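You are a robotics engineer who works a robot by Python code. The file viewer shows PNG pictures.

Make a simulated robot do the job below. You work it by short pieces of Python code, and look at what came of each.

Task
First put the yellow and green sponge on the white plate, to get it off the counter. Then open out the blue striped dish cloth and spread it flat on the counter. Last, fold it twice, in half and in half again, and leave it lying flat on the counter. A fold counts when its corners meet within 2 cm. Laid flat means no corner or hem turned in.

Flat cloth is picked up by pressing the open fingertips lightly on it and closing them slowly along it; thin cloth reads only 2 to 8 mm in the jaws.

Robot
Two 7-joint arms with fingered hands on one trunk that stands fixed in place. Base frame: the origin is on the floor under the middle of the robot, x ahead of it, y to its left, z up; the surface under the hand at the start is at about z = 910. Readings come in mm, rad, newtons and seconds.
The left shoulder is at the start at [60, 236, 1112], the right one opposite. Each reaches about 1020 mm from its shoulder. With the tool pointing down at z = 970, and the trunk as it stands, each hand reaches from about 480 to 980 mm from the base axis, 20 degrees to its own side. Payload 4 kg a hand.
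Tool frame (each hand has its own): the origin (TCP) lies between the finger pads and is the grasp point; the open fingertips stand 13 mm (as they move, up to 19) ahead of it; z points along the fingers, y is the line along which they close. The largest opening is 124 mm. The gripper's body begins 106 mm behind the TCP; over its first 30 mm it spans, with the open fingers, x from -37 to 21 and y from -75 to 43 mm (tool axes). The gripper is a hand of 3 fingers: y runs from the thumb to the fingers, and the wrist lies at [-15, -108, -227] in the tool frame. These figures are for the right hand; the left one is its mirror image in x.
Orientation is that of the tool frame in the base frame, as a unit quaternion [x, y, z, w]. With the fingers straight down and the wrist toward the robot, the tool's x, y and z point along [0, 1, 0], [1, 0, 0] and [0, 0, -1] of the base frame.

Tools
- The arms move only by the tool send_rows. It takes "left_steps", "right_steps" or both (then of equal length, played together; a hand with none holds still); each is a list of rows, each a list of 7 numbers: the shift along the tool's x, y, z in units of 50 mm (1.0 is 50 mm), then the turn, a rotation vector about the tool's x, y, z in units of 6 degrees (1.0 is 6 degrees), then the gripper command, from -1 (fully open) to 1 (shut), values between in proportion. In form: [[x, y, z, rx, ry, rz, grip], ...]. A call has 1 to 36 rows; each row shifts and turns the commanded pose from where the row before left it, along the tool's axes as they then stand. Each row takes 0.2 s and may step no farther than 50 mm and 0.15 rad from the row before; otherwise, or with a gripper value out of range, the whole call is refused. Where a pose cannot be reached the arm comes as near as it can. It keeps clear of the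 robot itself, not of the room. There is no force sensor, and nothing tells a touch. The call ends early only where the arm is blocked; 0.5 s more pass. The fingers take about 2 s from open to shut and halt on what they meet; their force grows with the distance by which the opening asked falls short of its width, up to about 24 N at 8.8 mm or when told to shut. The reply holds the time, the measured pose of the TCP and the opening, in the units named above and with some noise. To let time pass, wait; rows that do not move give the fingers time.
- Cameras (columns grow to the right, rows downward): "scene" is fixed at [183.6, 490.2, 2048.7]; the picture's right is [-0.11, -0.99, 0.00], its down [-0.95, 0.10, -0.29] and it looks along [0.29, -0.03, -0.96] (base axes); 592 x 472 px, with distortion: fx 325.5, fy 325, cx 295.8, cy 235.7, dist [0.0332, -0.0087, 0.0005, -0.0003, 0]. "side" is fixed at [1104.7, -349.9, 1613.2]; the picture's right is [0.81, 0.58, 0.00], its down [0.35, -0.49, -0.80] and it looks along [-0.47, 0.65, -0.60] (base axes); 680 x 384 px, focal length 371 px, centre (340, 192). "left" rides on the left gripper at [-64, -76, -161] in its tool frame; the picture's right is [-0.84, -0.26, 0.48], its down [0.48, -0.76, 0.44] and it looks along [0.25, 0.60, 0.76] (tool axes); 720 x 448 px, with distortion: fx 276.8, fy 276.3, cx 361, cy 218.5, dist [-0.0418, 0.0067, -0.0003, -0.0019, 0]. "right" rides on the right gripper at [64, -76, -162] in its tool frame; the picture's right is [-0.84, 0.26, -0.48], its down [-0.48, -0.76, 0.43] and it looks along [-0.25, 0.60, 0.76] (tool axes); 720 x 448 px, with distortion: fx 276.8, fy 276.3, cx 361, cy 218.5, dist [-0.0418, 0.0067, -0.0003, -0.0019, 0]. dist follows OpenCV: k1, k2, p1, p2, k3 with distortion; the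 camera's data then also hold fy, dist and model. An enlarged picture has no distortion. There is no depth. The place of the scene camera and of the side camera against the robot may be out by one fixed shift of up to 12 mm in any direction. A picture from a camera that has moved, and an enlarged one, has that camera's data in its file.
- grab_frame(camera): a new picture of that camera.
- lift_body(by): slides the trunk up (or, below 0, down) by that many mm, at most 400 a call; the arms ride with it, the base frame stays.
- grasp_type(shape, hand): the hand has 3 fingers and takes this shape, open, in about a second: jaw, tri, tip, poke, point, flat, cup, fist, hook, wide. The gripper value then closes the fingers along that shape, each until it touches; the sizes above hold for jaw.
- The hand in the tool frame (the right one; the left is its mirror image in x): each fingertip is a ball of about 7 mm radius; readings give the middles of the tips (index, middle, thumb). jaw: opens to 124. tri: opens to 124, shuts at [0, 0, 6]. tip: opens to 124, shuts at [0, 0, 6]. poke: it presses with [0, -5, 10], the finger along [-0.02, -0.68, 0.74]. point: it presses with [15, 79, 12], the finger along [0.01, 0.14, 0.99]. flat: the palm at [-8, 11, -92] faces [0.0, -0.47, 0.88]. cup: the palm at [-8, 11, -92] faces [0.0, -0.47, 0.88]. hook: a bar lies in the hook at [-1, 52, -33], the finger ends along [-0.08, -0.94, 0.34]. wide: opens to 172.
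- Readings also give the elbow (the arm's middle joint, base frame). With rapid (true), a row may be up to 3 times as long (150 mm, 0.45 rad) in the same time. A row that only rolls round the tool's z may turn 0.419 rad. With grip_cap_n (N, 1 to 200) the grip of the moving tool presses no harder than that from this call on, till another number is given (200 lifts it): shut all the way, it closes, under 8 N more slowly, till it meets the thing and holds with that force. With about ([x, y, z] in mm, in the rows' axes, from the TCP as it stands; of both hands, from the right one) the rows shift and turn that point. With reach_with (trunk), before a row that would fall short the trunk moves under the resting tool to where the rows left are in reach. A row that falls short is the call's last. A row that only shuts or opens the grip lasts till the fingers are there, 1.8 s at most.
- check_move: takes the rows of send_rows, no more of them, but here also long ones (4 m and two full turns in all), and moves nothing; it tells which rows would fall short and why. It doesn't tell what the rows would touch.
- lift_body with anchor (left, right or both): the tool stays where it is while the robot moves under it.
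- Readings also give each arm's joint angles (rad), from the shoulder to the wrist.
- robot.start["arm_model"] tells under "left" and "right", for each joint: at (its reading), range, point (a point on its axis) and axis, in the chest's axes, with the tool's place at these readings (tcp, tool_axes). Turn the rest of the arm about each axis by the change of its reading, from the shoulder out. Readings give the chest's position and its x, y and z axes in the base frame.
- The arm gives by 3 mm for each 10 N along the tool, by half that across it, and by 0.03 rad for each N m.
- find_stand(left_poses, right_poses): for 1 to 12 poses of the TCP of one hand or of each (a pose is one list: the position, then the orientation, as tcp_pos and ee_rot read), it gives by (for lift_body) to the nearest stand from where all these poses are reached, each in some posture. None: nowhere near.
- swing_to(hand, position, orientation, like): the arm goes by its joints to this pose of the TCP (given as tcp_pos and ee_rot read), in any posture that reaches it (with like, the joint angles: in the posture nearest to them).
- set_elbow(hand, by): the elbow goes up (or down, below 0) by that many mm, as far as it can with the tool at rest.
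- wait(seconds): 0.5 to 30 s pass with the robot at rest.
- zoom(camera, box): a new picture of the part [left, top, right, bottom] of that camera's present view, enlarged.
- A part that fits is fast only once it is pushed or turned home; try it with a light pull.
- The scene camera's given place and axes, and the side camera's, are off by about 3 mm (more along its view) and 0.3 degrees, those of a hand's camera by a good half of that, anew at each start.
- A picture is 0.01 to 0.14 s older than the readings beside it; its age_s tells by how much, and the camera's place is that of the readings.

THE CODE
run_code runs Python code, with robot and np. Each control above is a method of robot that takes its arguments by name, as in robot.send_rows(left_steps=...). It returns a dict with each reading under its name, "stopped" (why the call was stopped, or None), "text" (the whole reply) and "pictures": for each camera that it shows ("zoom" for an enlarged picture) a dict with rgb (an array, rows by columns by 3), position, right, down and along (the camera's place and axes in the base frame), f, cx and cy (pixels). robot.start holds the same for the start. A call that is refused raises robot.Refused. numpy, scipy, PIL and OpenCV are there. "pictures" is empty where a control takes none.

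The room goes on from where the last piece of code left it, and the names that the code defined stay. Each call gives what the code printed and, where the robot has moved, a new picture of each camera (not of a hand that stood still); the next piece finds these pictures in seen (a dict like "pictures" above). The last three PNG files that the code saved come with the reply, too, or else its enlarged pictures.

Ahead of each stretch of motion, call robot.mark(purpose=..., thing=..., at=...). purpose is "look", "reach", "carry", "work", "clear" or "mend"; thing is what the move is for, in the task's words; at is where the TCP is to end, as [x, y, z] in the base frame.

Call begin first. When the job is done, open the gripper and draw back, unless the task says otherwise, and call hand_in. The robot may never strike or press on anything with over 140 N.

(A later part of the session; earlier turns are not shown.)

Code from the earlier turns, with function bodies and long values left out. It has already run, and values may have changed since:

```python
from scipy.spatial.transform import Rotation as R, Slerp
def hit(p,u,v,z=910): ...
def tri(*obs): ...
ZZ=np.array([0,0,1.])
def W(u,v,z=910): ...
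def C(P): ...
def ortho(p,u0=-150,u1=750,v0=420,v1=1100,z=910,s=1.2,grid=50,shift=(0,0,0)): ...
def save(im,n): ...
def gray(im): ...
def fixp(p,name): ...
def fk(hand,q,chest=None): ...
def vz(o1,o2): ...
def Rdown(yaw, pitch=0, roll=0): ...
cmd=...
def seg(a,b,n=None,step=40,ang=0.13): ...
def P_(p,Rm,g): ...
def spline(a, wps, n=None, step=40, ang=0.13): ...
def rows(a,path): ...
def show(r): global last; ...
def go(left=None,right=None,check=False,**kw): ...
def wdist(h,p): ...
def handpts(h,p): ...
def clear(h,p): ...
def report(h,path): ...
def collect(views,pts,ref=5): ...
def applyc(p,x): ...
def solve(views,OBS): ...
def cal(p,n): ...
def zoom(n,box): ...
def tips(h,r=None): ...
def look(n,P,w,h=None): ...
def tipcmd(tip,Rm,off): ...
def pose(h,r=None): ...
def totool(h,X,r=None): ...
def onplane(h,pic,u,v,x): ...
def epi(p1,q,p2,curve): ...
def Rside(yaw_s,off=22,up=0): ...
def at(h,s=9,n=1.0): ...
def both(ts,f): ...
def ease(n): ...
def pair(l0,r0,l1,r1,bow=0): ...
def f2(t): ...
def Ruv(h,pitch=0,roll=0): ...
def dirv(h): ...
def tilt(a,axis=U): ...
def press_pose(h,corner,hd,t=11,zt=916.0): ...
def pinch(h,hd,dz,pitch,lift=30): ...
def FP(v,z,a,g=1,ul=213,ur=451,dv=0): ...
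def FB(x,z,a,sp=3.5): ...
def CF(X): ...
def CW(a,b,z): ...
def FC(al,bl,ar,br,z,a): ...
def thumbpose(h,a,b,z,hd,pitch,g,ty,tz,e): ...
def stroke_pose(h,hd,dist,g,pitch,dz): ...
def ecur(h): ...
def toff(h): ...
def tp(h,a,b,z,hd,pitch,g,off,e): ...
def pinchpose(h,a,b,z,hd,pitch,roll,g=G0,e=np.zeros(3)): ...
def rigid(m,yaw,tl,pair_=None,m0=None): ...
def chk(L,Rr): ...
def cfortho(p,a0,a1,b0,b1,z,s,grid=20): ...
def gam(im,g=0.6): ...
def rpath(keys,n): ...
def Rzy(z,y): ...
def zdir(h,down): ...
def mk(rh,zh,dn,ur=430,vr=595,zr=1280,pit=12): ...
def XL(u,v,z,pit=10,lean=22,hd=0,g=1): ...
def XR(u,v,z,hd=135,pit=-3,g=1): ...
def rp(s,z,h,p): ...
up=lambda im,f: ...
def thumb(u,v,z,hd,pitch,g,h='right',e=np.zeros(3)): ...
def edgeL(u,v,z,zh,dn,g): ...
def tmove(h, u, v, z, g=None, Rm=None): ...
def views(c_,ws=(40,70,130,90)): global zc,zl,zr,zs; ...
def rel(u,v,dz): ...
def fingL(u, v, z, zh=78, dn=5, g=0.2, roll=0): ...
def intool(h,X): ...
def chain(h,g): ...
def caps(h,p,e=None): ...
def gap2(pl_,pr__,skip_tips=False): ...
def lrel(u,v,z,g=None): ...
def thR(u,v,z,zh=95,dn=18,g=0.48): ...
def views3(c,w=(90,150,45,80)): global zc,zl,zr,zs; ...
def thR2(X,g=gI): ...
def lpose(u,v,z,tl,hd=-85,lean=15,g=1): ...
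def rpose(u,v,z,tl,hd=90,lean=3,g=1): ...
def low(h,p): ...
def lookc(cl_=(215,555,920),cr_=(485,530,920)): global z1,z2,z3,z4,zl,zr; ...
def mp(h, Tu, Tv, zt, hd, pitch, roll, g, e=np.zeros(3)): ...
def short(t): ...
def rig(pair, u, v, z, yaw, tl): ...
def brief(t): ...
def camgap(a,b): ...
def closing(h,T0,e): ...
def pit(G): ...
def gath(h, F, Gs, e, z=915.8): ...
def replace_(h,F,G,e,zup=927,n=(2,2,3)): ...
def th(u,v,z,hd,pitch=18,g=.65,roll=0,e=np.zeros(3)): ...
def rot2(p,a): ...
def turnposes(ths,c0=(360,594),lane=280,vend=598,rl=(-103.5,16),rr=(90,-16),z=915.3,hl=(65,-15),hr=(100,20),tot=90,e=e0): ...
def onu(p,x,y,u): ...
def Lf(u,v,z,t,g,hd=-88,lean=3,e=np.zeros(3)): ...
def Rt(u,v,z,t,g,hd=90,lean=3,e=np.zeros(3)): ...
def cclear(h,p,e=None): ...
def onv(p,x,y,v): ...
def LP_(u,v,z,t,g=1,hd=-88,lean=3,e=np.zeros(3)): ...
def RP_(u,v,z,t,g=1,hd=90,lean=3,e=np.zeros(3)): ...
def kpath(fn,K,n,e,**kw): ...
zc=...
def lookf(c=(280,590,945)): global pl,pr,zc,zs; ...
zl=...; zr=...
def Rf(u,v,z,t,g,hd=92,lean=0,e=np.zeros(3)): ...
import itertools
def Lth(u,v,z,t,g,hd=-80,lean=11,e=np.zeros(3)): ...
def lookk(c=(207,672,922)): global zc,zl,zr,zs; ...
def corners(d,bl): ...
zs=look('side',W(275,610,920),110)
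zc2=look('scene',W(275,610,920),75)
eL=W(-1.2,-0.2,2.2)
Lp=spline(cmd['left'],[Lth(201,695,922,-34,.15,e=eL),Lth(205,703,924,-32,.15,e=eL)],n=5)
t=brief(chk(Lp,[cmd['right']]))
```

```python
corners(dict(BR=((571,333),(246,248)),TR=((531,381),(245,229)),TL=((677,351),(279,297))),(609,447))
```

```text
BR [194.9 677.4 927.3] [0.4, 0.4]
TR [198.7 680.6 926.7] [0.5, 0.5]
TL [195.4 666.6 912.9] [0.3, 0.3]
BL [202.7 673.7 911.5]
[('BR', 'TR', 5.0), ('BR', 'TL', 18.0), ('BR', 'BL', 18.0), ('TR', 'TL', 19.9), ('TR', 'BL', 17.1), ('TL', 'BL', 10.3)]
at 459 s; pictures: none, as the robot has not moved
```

```python
print(cmd['left'][2],C(cmd['left'][0]),C(cmd['right'][0]))
r=robot.wait(seconds=12);show(r)
lookk((205,668,920))
```

```text
0.15 [210.7 679.  946.3] [ 372.6  597.9 1015.6]
left uvz [208.4 678.7 948.8] err [-2.3 -0.3  2.5] aerr 0.5 g 0.15 gap 53.4 [[-8.1, 33.2, 5.4], [9.7, 33.6, 4.8], [0.3, -35.3, 6.9]] q [0.435, 1.084, 0.164, 0.834, -2.735, -1.988, 0.812]
right uvz [ 368.8  593.7 1019.1] err [-3.8 -4.2  3.5] aerr 0.2 g 0.10 gap 56.0 [[7.8, 34.9, 5.0], [-9.0, 34.2, 5.0], [-0.4, -35.6, 8.0]] q [-0.593, 0.831, -0.155, 1.494, 0.435, 0.284, -0.668]
t 471.3 stopped None chest [2.8, 0.4, 1111.5]
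at 471 s; pictures: scene, side, a.png, b.png, c.png
```

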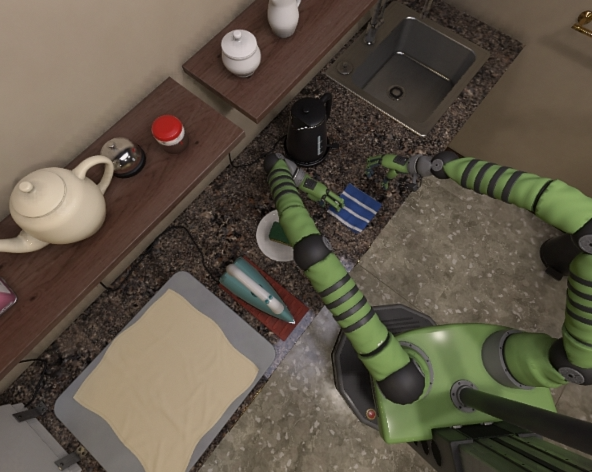

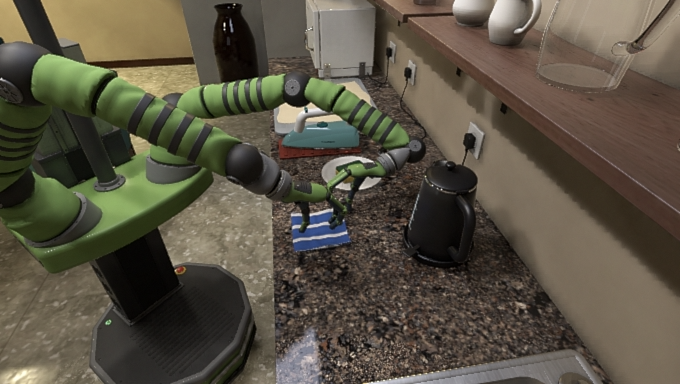

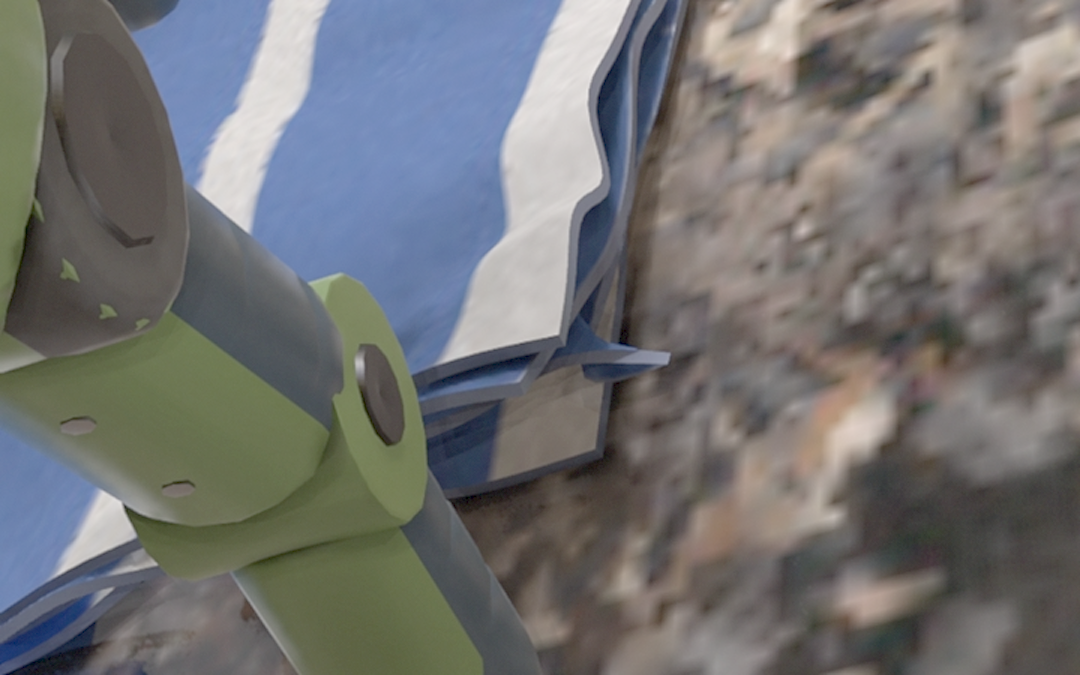

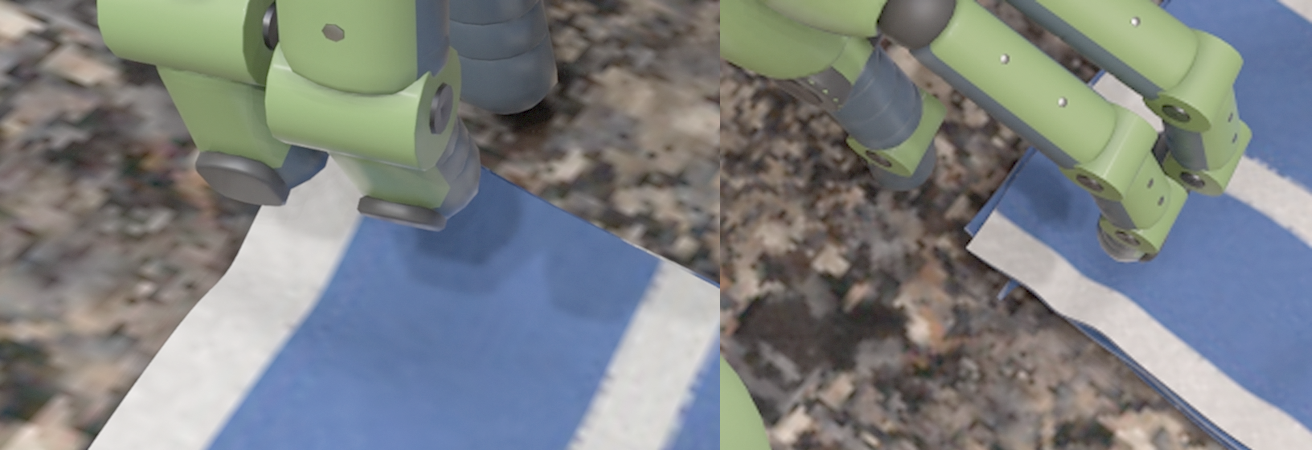

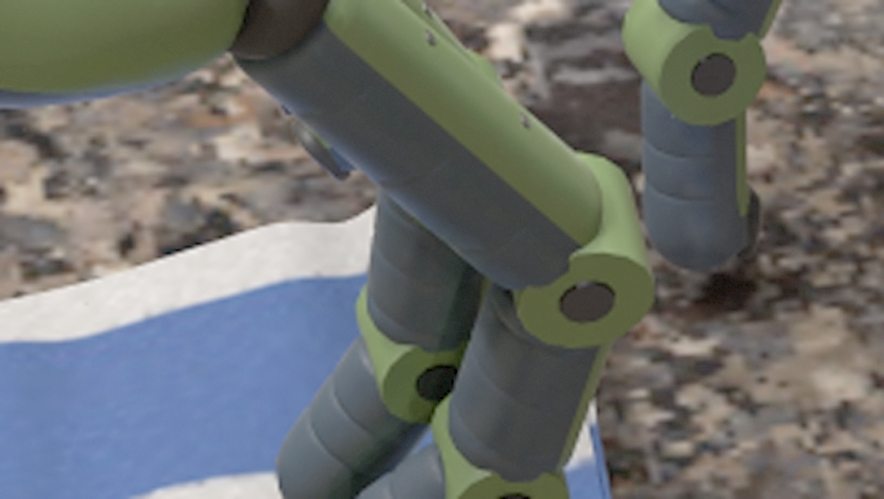

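```python
def FT(F,T,e=np.zeros(3)):
    # left hand: fingers' middle at F, thumb at T, both fingers level
    F=W(*F);T=W(*T);S=np.linalg.norm(F-T);G=np.sqrt(S*S-3.2**2)-14.5
    y=(F-T)/S;x=np.cross(y,-ZZ);x/=np.linalg.norm(x);z=np.cross(x,y)
    a=np.arctan2(3.2,G+14.5);Rm=np.stack([x,y,z],1)@R.from_euler('x',a).as_matrix()
    p=P_(T-Rm@np.array([0,-(G/2+7.7),8.1])-e,Rm,1-G/62)
    return p
eL=W(-1.2,-0.5,1.6)
Fp=(210,635,922.8)
q=FT(Fp,(200.5,681,938));print(C(q[0]+q[1]@np.array([0,(1-q[2])*31+6.8,4.9])),q[2])
Lp=spline(cmd['left'],[Lth(203,698,940,-22,.25,e=eL),FT((210,636,944),(200.5,684,944),eL),FT((210,635,931),(200.5,681.5,941),eL),FT(Fp,(200.5,681,939),eL)],n=14)
L2=[FT(Fp,T,eL) for T in[(200.5,681,934),(200.5,681,929),(200.5,680.5,925),(200.7,679,922),(201,677,921)]]
t=brief(chk(Lp+L2,[cmd['right']]));print(t,[round(low('left',p)) for p in Lp+L2]);report('left',Lp)
print(np.linalg.norm(np.array(rows(cmd['left'],Lp))[:,3:6],axis=1).max(),min(camgap(p,cmd['right']) for p in Lp))
if t=='OK':
    robot.mark(purpose='mend',thing='dish cloth',at=Lp[-1][0].tolist())
    r=go(left=Lp)
    print([C(t).round(1) for t in tips('left')])
    lookk((205,662,924))
```

```text
[210.  635.  922.8] 0.4392725934151125
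OK [923, 929, 934, 936, 937, 938, 938, 938, 938, 933, 928, 924, 920, 917, 917, 917, 917, 916, 915]
left 14 rows; wrist max 731 {'kettle': 69, 'handle': 238, 'switch': 198, 'shelf': 171}
0.8123664628003519 94.4779633421735
left uvz [206.1 653.9 937.9] err [-0.9 -1.8  2.8] aerr 0.2 g 0.43 gap 34.3 [[-7.7, 24.1, 4.8], [9.2, 23.8, 4.3], [-0.2, -26.1, 8.8]] q [-0.529, 0.796, -0.909, 1.66, -2.648, -1.091, 0.503]
right uvz [ 369.1  593.3 1019. ] err [-3.5 -4.6  3.4] aerr 0.3 g 0.10 gap 56.0 [[7.8, 34.9, 5.0], [-9.0, 34.2, 5.0], [-0.4, -35.6, 8.0]] q [-0.593, 0.833, -0.155, 1.492, 0.435, 0.284, -0.668]
t 474.5 stopped None chest [3.2, 0.3, 1111.2]
[array([202.7, 632.3, 924.2]), array([219.3, 635.8, 924.8]), array([200.3, 680.7, 939.8])]
at 475 s; pictures: scene, left, side, a.png, b.png, c.png
```

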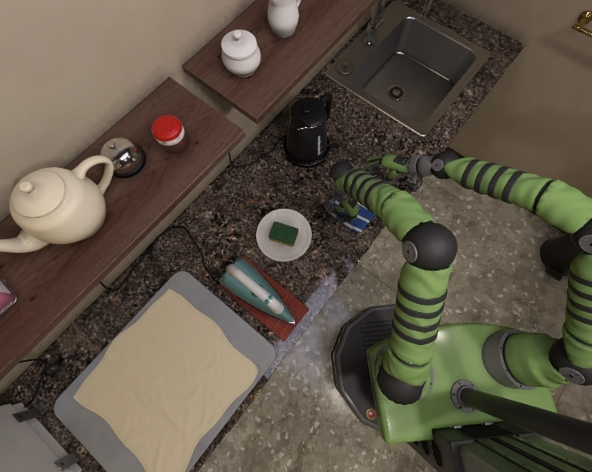

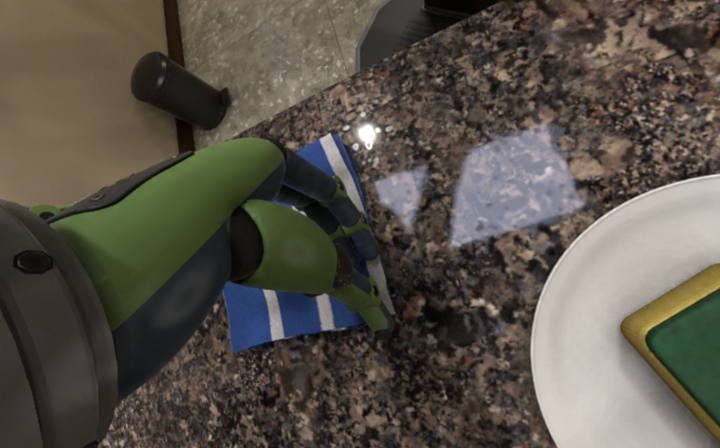

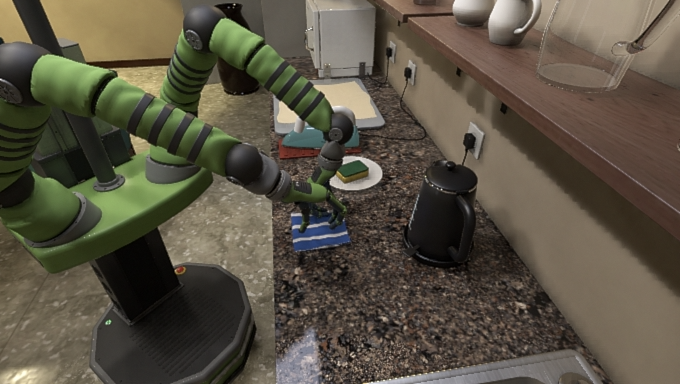

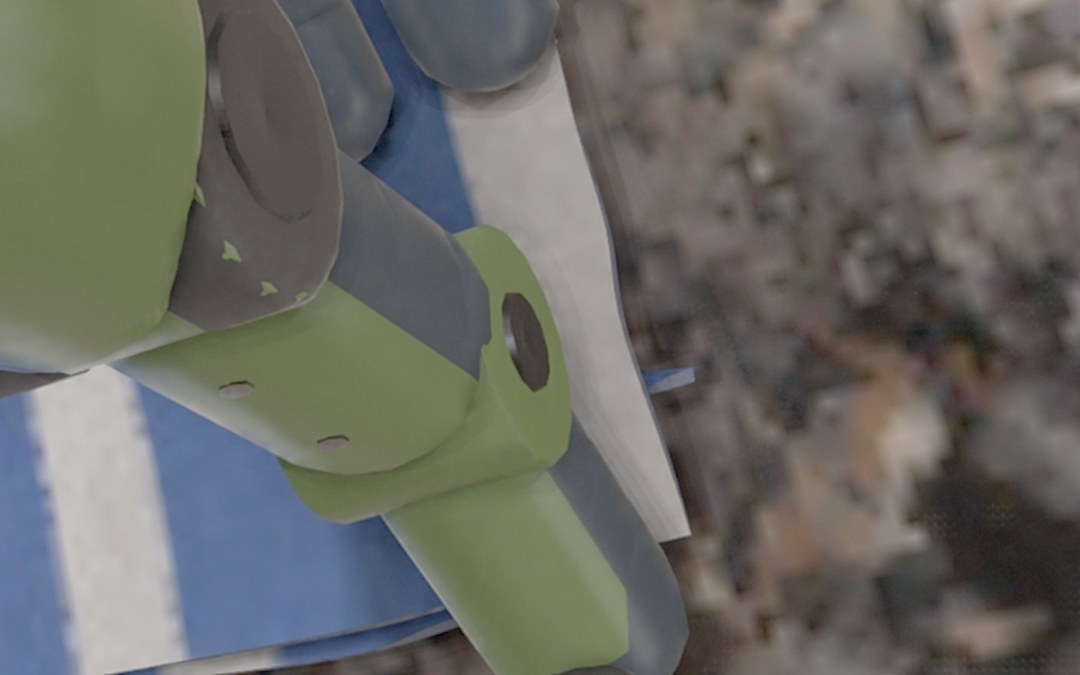

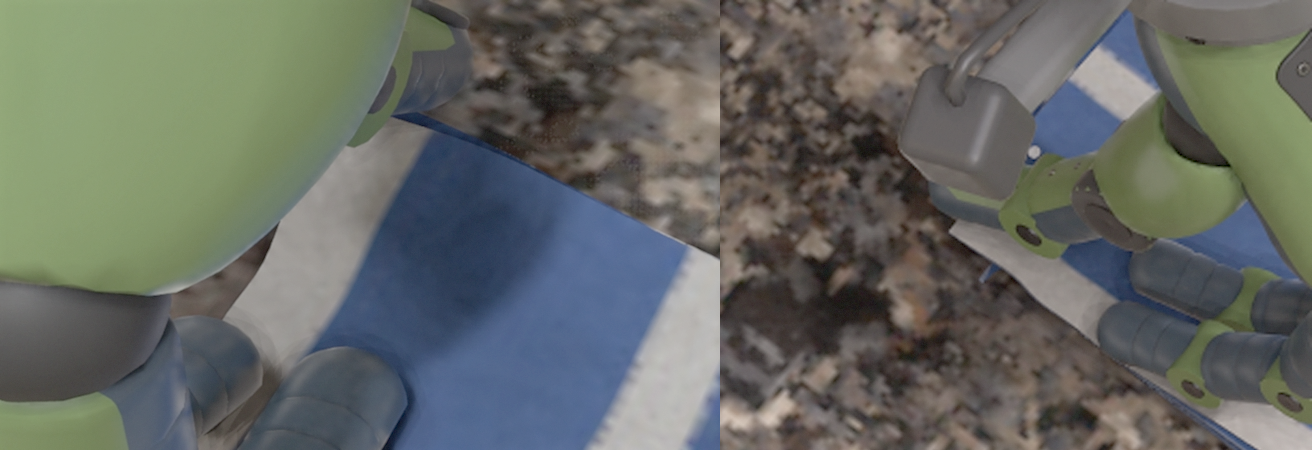

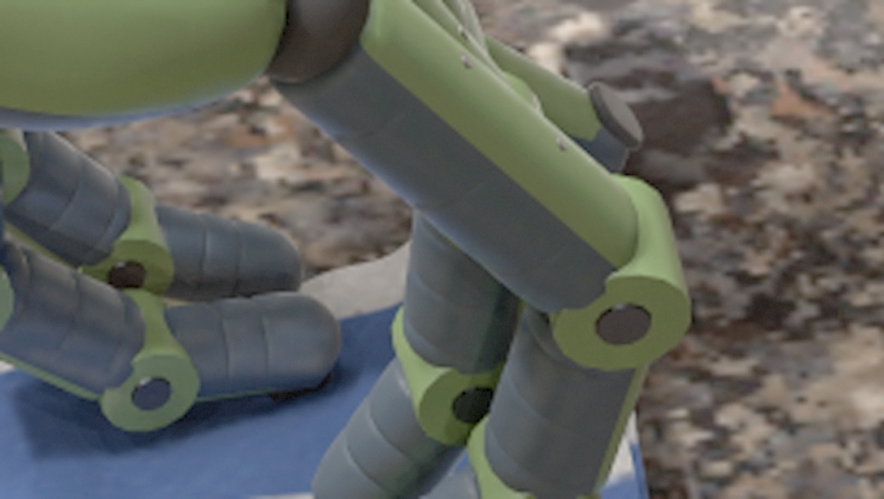

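```python
X,e=tri((zl,690/1.5,535/1.5),(zc,229,232));print('BR',C(X),e,C(hit(zl,690/1.5,535/1.5,924)),C(hit(zl,690/1.5,535/1.5,928)),C(hit(zc,229,232,924)))
eL=W(-0.7,-1.2,2.7)
Fp=(210.7,634.5,922.6)
L2=[FT(Fp,T,eL) for T in[(200,681.5,937),(200,682,933),(200,682,929),(200,681.5,925.5),(200.3,680,922.8),(200.6,678,921.3),(201,676.5,921)]]
t=brief(chk(L2,[cmd['right']]));print(t)
if t=='OK':
    r=go(left=L2)
    print([C(t).round(1) for t in tips('left')])
    lookk((205,662,920))
```

```text
BR [202.3 682.  905.5] [0.8, 0.8] [196.9 679.9 924. ] [195.7 679.3 928. ] [195.6 678.  924. ]
OK
left uvz [204.8 654.3 928.5] err [-1.9 -1.8  2.9] aerr 0.4 g 0.54 gap 20.8 [[-7.4, 16.2, 4.1], [9.0, 17.8, 4.6], [0.4, -16.4, 7.5]] q [-0.291, 0.892, -0.834, 1.424, -2.496, -1.485, 0.421]
right uvz [ 369.   593.6 1019.2] err [-3.6 -4.3  3.6] aerr 0.2 g 0.10 gap 56.0 [[7.8, 34.9, 5.0], [-9.0, 34.2, 5.0], [-0.4, -35.6, 8.0]] q [-0.593, 0.833, -0.155, 1.494, 0.435, 0.283, -0.67]
t 476.5 stopped None chest [1.6, 1.1, 1112.3]
[array([201.3, 636.9, 923.9]), array([217.6, 639.2, 923.4]), array([201.4, 670.6, 921.5])]
at 477 s; pictures: scene, left, side, a.png, b.png, c.png
```

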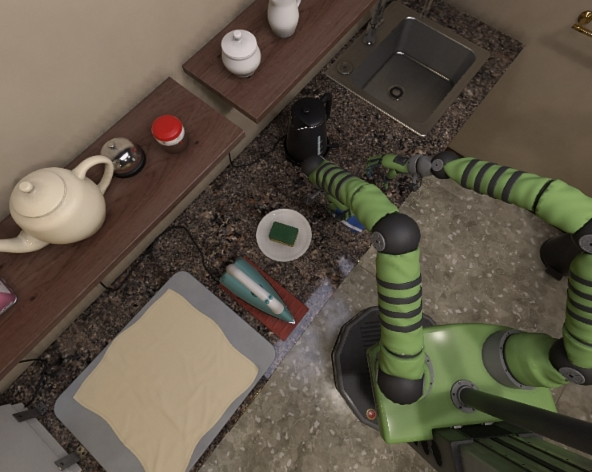

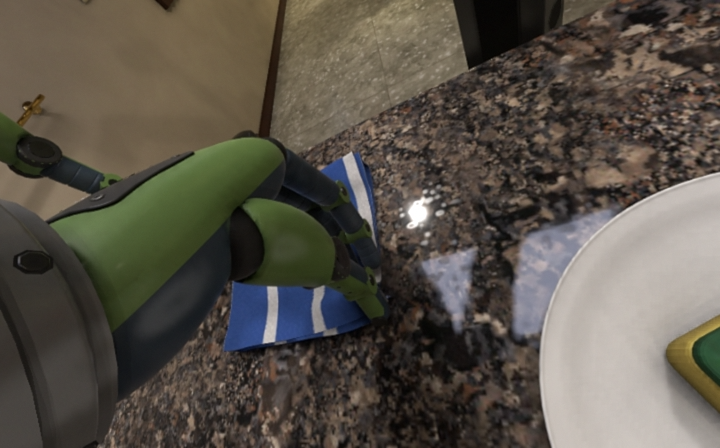

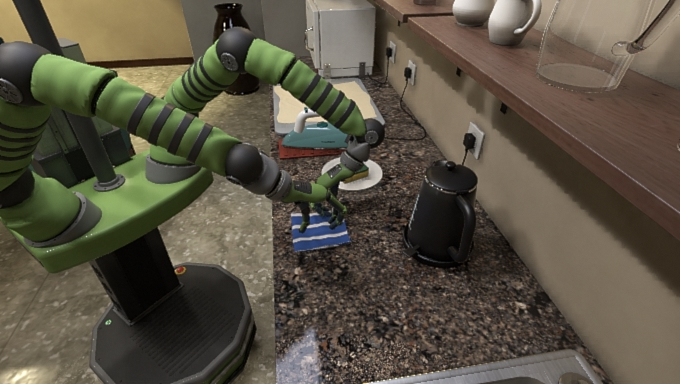

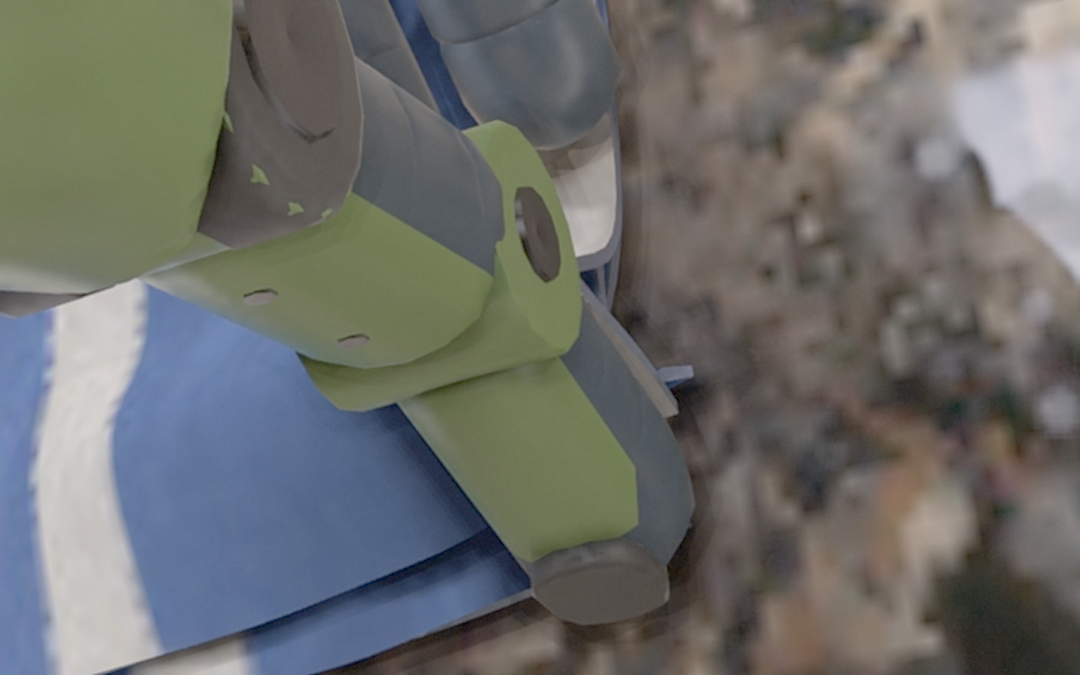

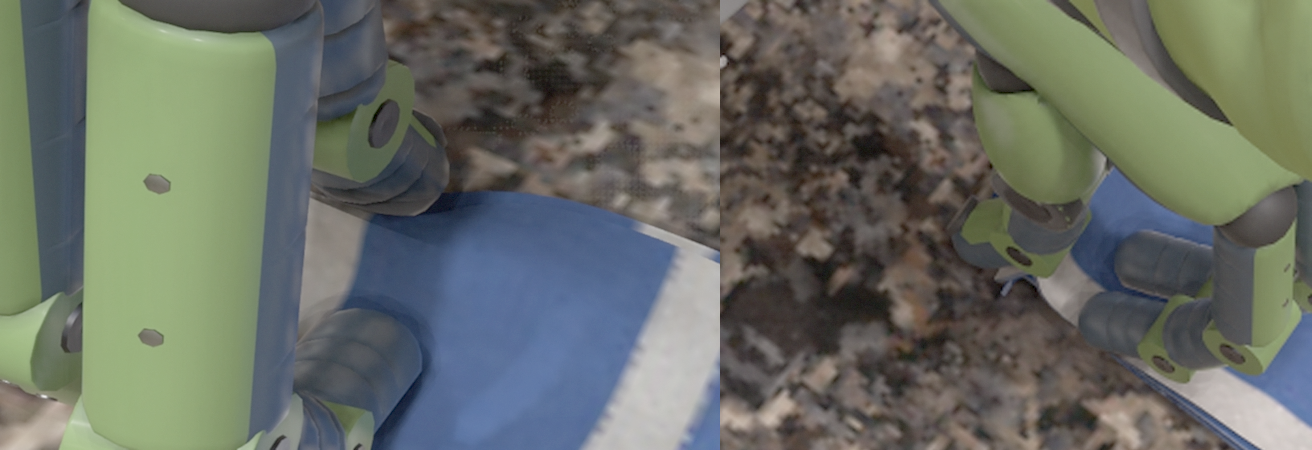

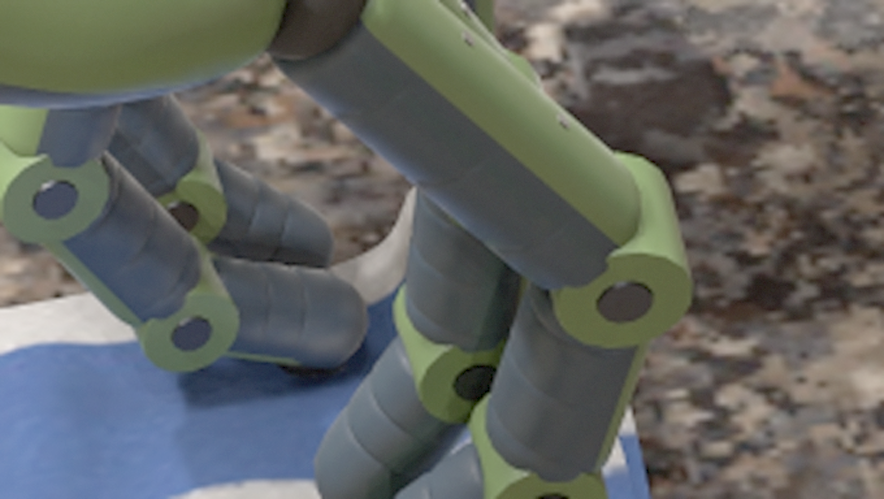

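```python
eL=W(-1.3,-1.3,2.8)
Lp=[FT(Fp,T,eL) for T in[(201,681,922),(200.5,686,922.5),(200,691,923.5),(200,696,925)]]
Lp+=spline(Lp[-1],[FT((210,635,936),(201,699,930),eL),Lth(205,706,936,-26,.1,e=eL)],n=8)
t=brief(chk(Lp,[cmd['right']]));print(t,[round(low('left',p)) for p in Lp]);report('left',Lp)
if t=='OK':
    robot.mark(purpose='clear',thing='dish cloth',at=Lp[-1][0].tolist())
    r=go(left=Lp)
    print([C(t).round(1) for t in tips('left')])
    lookk((205,664,920))
```

```text
OK [915, 916, 916, 916, 921, 923, 925, 927, 928, 929, 929, 928]
left 12 rows; wrist max 726 {'kettle': 67, 'handle': 222, 'switch': 201, 'shelf': 184}
left uvz [209.9 677.5 957.9] err [-1.2 -1.7  2.3] aerr 0.3 g 0.10 gap 56.1 [[-8.4, 35.2, 5.4], [8.9, 35.6, 4.7], [1.4, -35.9, 6.4]] q [0.162, 1.026, -0.431, 0.942, -2.424, -2.005, 0.555]
right uvz [ 369.   593.6 1019.3] err [-3.6 -4.3  3.7] aerr 0.0 g 0.10 gap 56.0 [[7.8, 34.9, 5.0], [-9.0, 34.2, 5.0], [-0.4, -35.6, 8.0]] q [-0.592, 0.831, -0.154, 1.496, 0.435, 0.281, -0.67]
t 479.5 stopped None chest [3.1, 1.2, 1113.7]
[array([208.9, 642.5, 968.6]), array([225.6, 646.6, 971. ]), array([206.2, 706.3, 935.8])]
at 479 s; pictures: scene, left, side, a.png, b.png, c.png
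```

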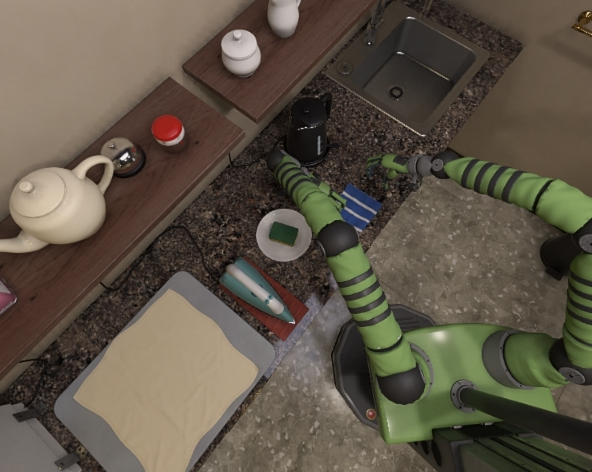

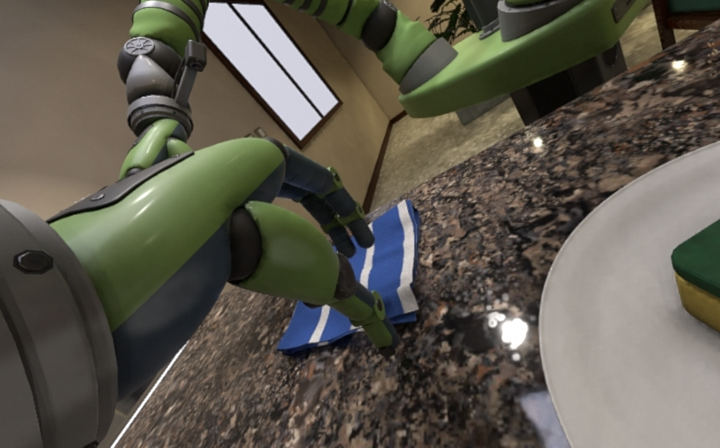

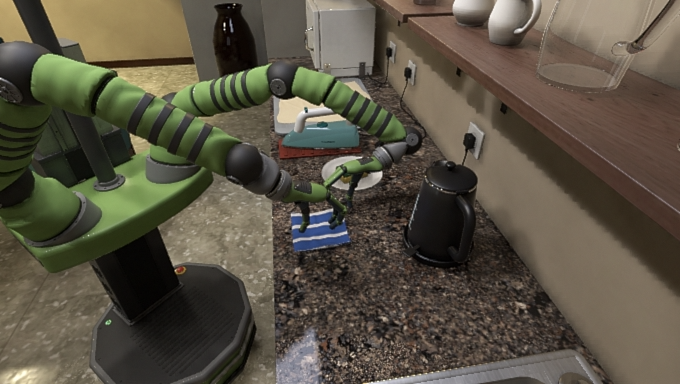

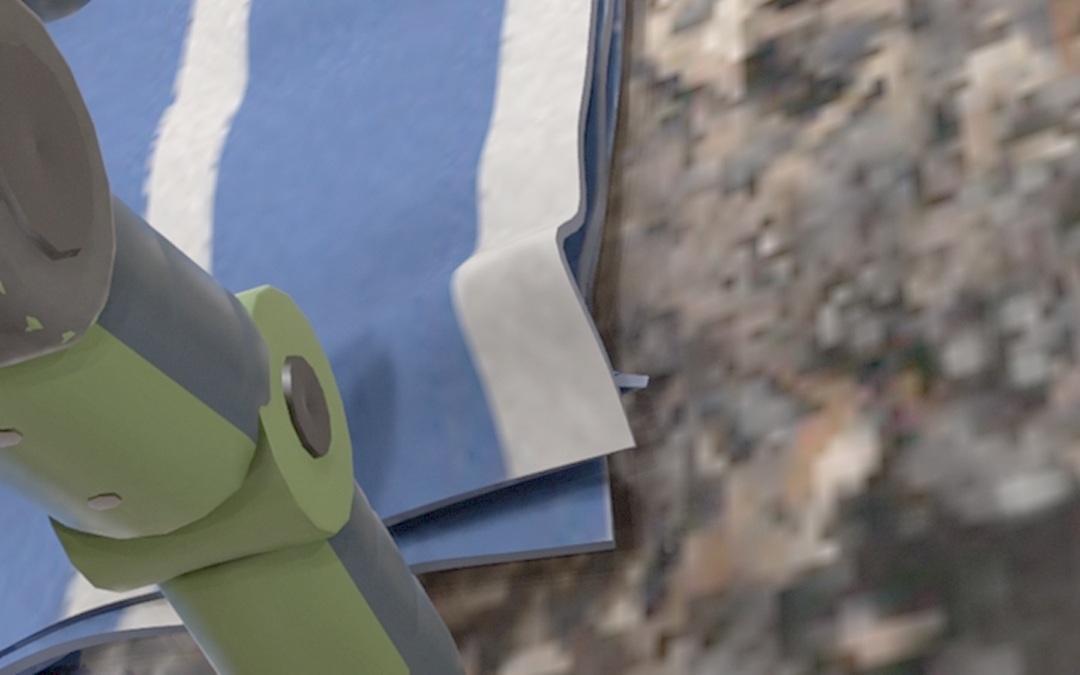

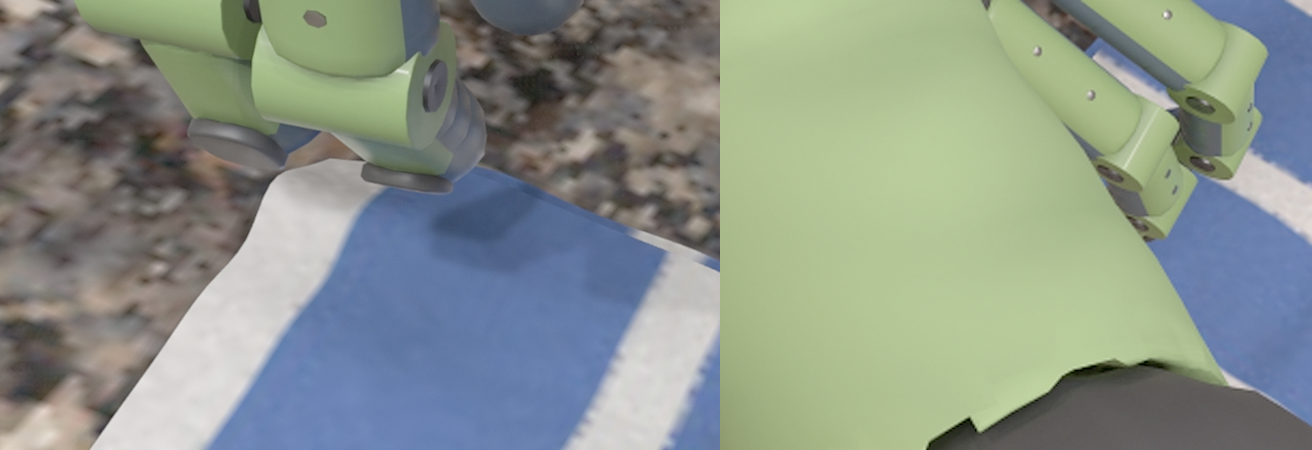

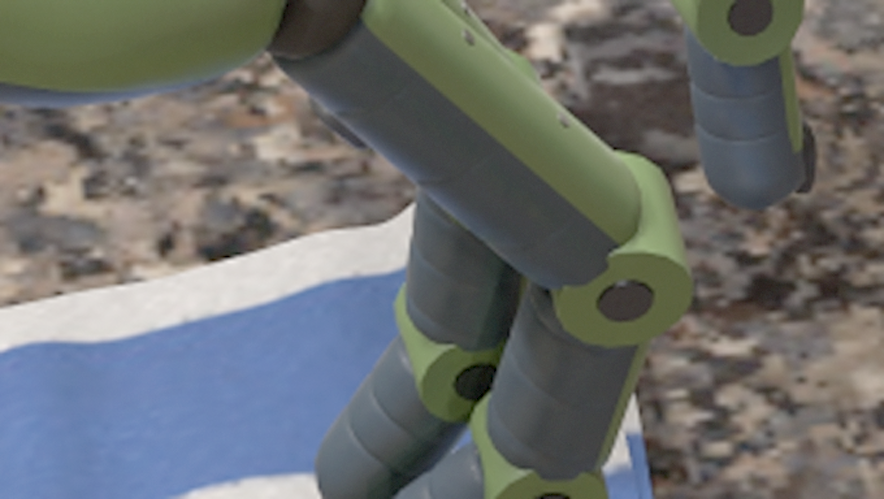

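```python
for nm,px,zz_ in[('TR',(613,545),(911.5,914,917)),('BR',(635,444),(914,918,922)),('TL',(648,381),(912.5,914.5)),('crest',(560,232),(924,928))]:
    print(nm,[C(hit(zl,px[0]/1.5,px[1]/1.5,z)).round(1).tolist() for z in zz_])
X,e=tri((zl,560/1.5,232/1.5),(zr,272,182));print('crest',C(X),e)
zl1=zl;print(C(zl['position']))
```

```text
TR [[202.1, 680.5, 911.5], [200.5, 682.5, 914.0], [198.5, 684.9, 917.0]]
BR [[198.5, 673.0, 914.0], [196.0, 676.4, 918.0], [193.4, 679.9, 922.0]]
TL [[198.3, 665.4, 912.5], [197.0, 667.2, 914.5]]
crest [[200.6, 656.1, 924.0], [197.8, 660.3, 928.0]]
crest [196.5 660.2 928.6] [1.1, 1.1]
[ 105.   798.8 1060.4]
at 479 s; pictures: none, as the robot has not moved
```

```python
Lp=spline(cmd['left'],[lpose(200,650,1010,-14,-76,9,-.2),lpose(160,560,1075,0,-55,5,-.7),lpose(95,465,1100,4,-30,0,-1)],n=14)
Rp=spline(cmd['right'],[rpose(420,540,1065,10,80,5,-.5),rpose(470,465,1100,12,70,3,-1)],n=14)
t=brief(chk(Lp,Rp));print(t,min(camgap(a,b) for a,b in zip(Lp,Rp)));report('left',Lp);report('right',Rp)
print(np.linalg.norm(np.array(rows(cmd['left'],Lp))[:,3:6],axis=1).max(),np.linalg.norm(np.array(rows(cmd['left'],Lp))[:,:3],axis=1).max())
if t=='OK':
    robot.mark(purpose='clear',thing='dish cloth',at=Lp[-1][0].tolist())
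    r=go(left=Lp,right=Rp)
    zc=look('scene',W(203,670,918),30);zs=look('side',W(275,610,920),100);zc2=look('scene',W(200,650,920),130)
    save(gam(up(zc['rgb'],1.5),.55),'a.png');save(gam(up(zs['rgb'],1.6),.6),'b.png');save(gam(up(zc2['rgb'],1.6),.6),'c.png')
```

```text
OK 129.06229769626455
left 14 rows; wrist max 712 {'kettle': 78, 'handle': 242, 'switch': 214, 'shelf': 118}
right 14 rows; wrist max 621 {'kettle': 177, 'handle': 239, 'switch': 168, 'shelf': 330}
0.879588404740358 0.5325862821856825
left uvz [  92.5  463.3 1101.2] err [-2.5 -1.7  1.2] aerr 0.3 g -1.00 gap 121.8 [[-8.5, 69.0, 4.9], [9.1, 68.4, 4.5], [-0.2, -68.5, 2.0]] q [-0.07, -0.18, -0.164, 2.265, -2.862, -0.895, 1.517]
right uvz [ 465.6  461.6 1103.9] err [-4.4 -3.4  3.9] aerr 0.3 g -1.00 gap 122.9 [[8.4, 69.0, 4.6], [-8.5, 69.6, 5.2], [0.4, -69.3, 2.7]] q [-0.712, 0.466, -0.433, 1.831, 0.391, 0.199, -0.485]
t 483.5 stopped None chest [2.1, 0.6, 1111.8]
at 484 s; pictures: scene, right, left, side, a.png, b.png, c.png
```

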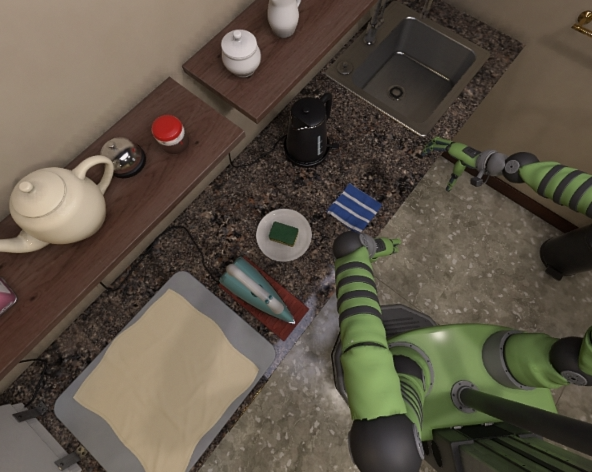

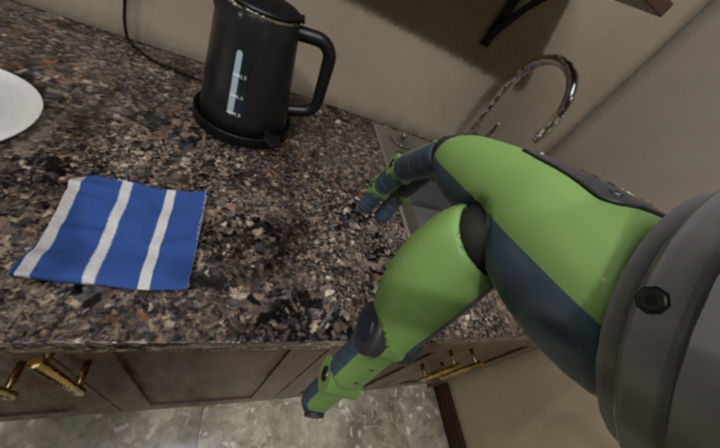

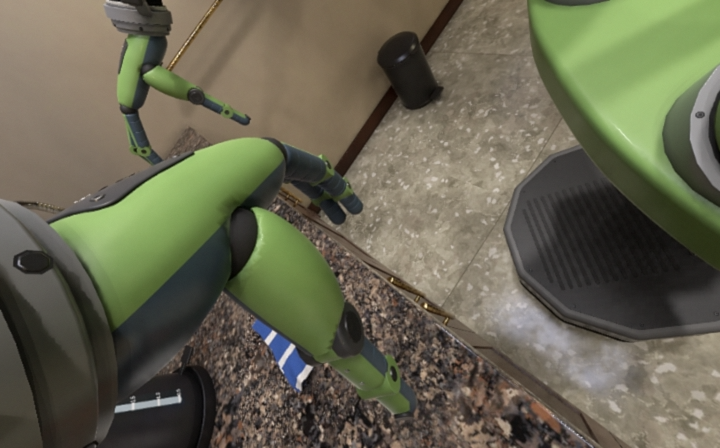

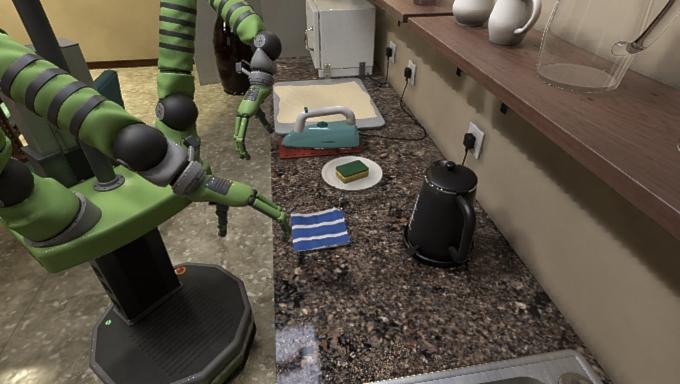

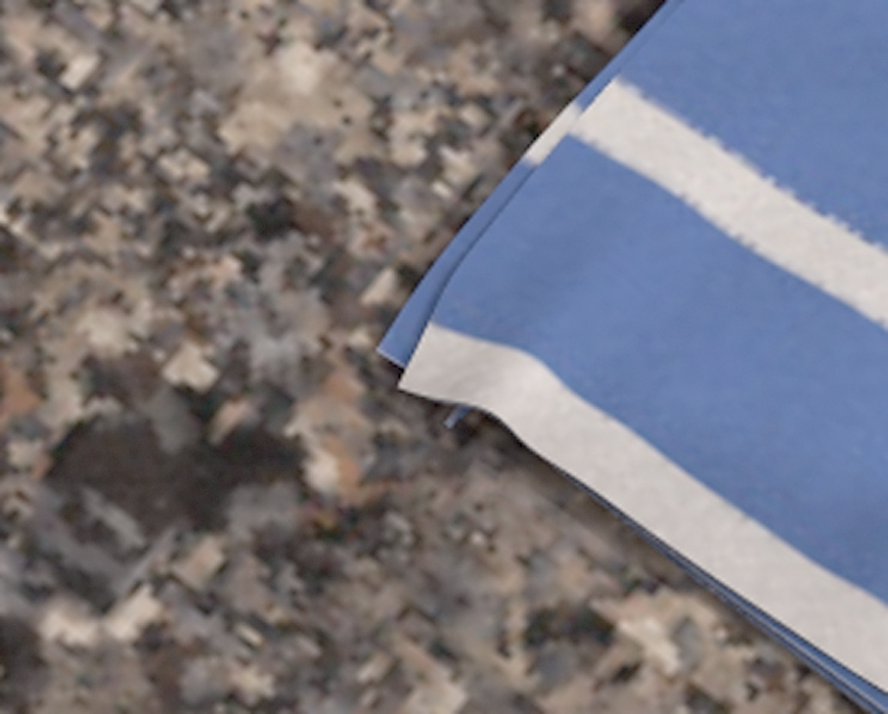

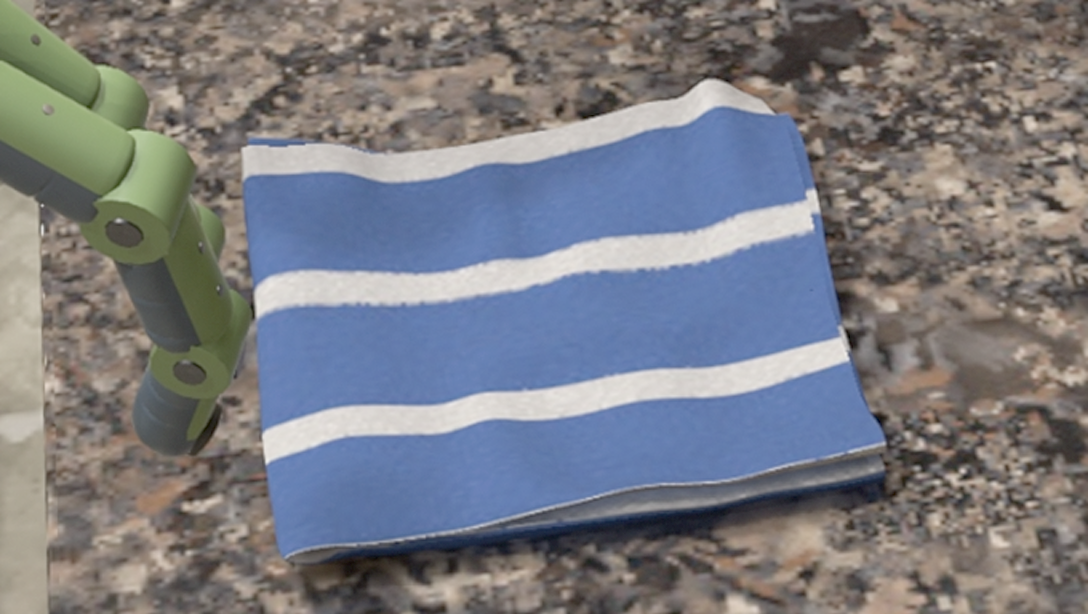

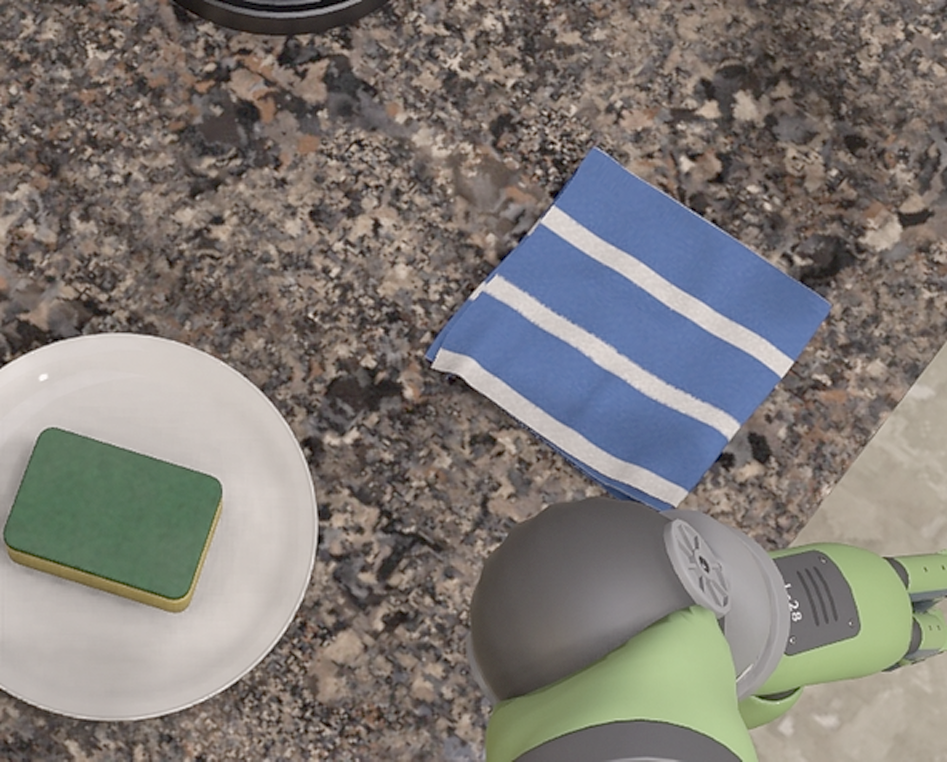

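```python
Cn={}
for nm,a,b in[('TR',(613,545),(377,350)),('BR',(635,444),(399,387)),('TL',(648,381),(447,425))]:
    X,e=tri((zl1,a[0]/1.5,a[1]/1.5),(zc,b[0]/1.5,b[1]/1.5));Cn[nm]=X;print(nm,C(X),e)
Cn['BL']=W(202.7,673.7,911.5)
print([(a,b,round(float(np.linalg.norm(Cn[a]-Cn[b])),1)) for a,b in itertools.combinations(Cn,2)])
X,e=tri((zs,885/1.6,441/1.6),(zc2,595/1.6,147/1.6));print('F top',C(X),e,'F low',C(hit(zs,884/1.6,468/1.6,918)))
now=robot.grab_frame(camera='scene')['pictures']['scene']['rgb'];st=robot.start['pictures']['scene']['rgb']
now2=robot.grab_frame(camera='side')['pictures']['side']['rgb'];st2=robot.start['pictures']['side']['rgb']
save(gam(np.hstack([st,now]),.7),'a.png');save(gam(np.hstack([st2,now2]),.7),'b.png')
z9=look('left',Cn['TL'],60,45);save(gam(z9['rgb'],.55),'c.png')
```

```text
TR [199.4 681.9 913.2] [1.4, 1.4]
BR [195.6 675.  916.2] [1.4, 1.4]
TL [196.4 666.  913. ] [1.4, 1.4]
[('TR', 'BR', 8.4), ('TR', 'TL', 16.2), ('TR', 'BL', 9.0), ('BR', 'TL', 9.6), ('BR', 'BL', 8.6), ('TL', 'BL', 10.1)]
F top [340.7 683.1 927.5] [1.3, 1.3] F low [340.1 684.4 918. ]
at 484 s; pictures: a.png, b.png, c.png
```

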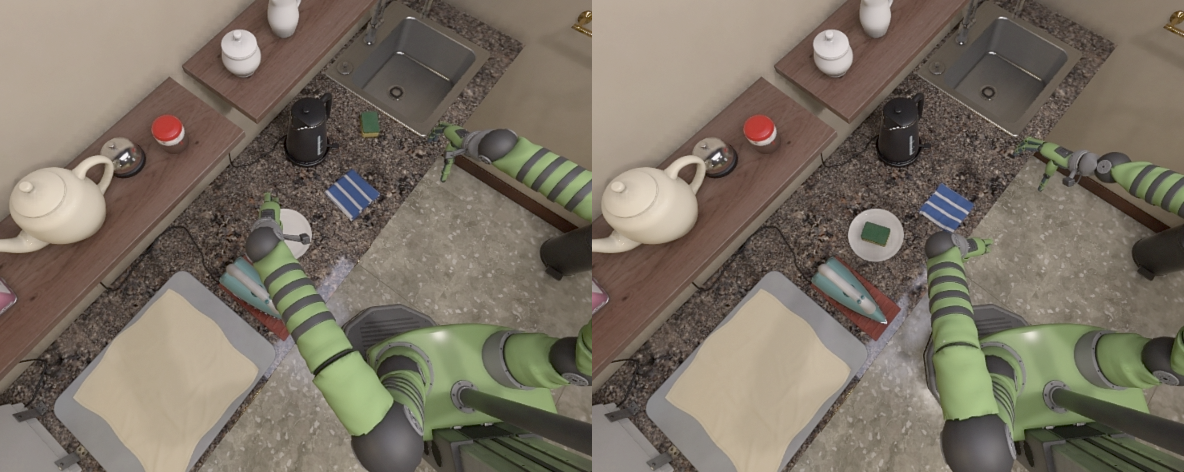

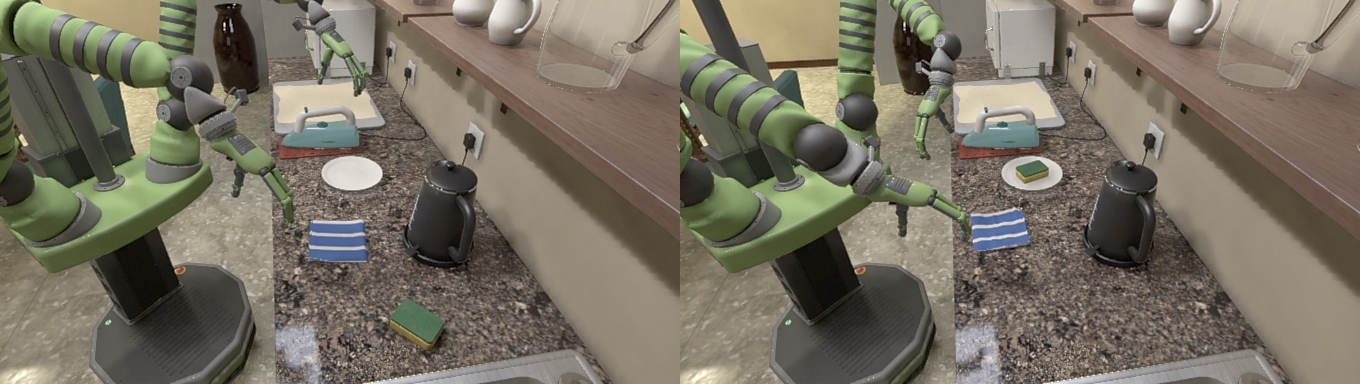

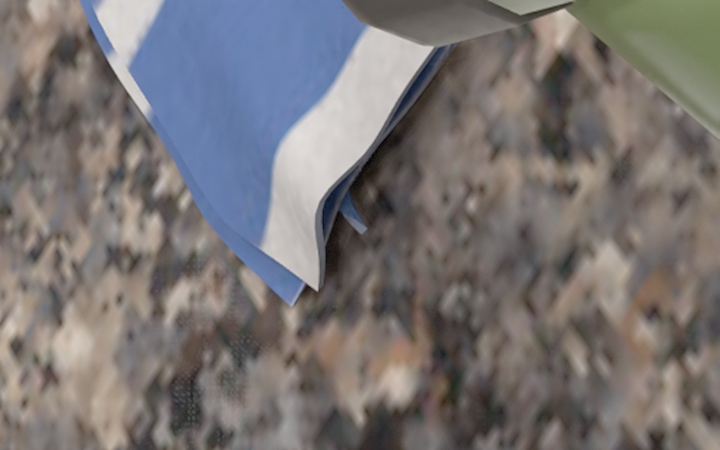

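Request:
hand_in()

```text
Handed in.
```

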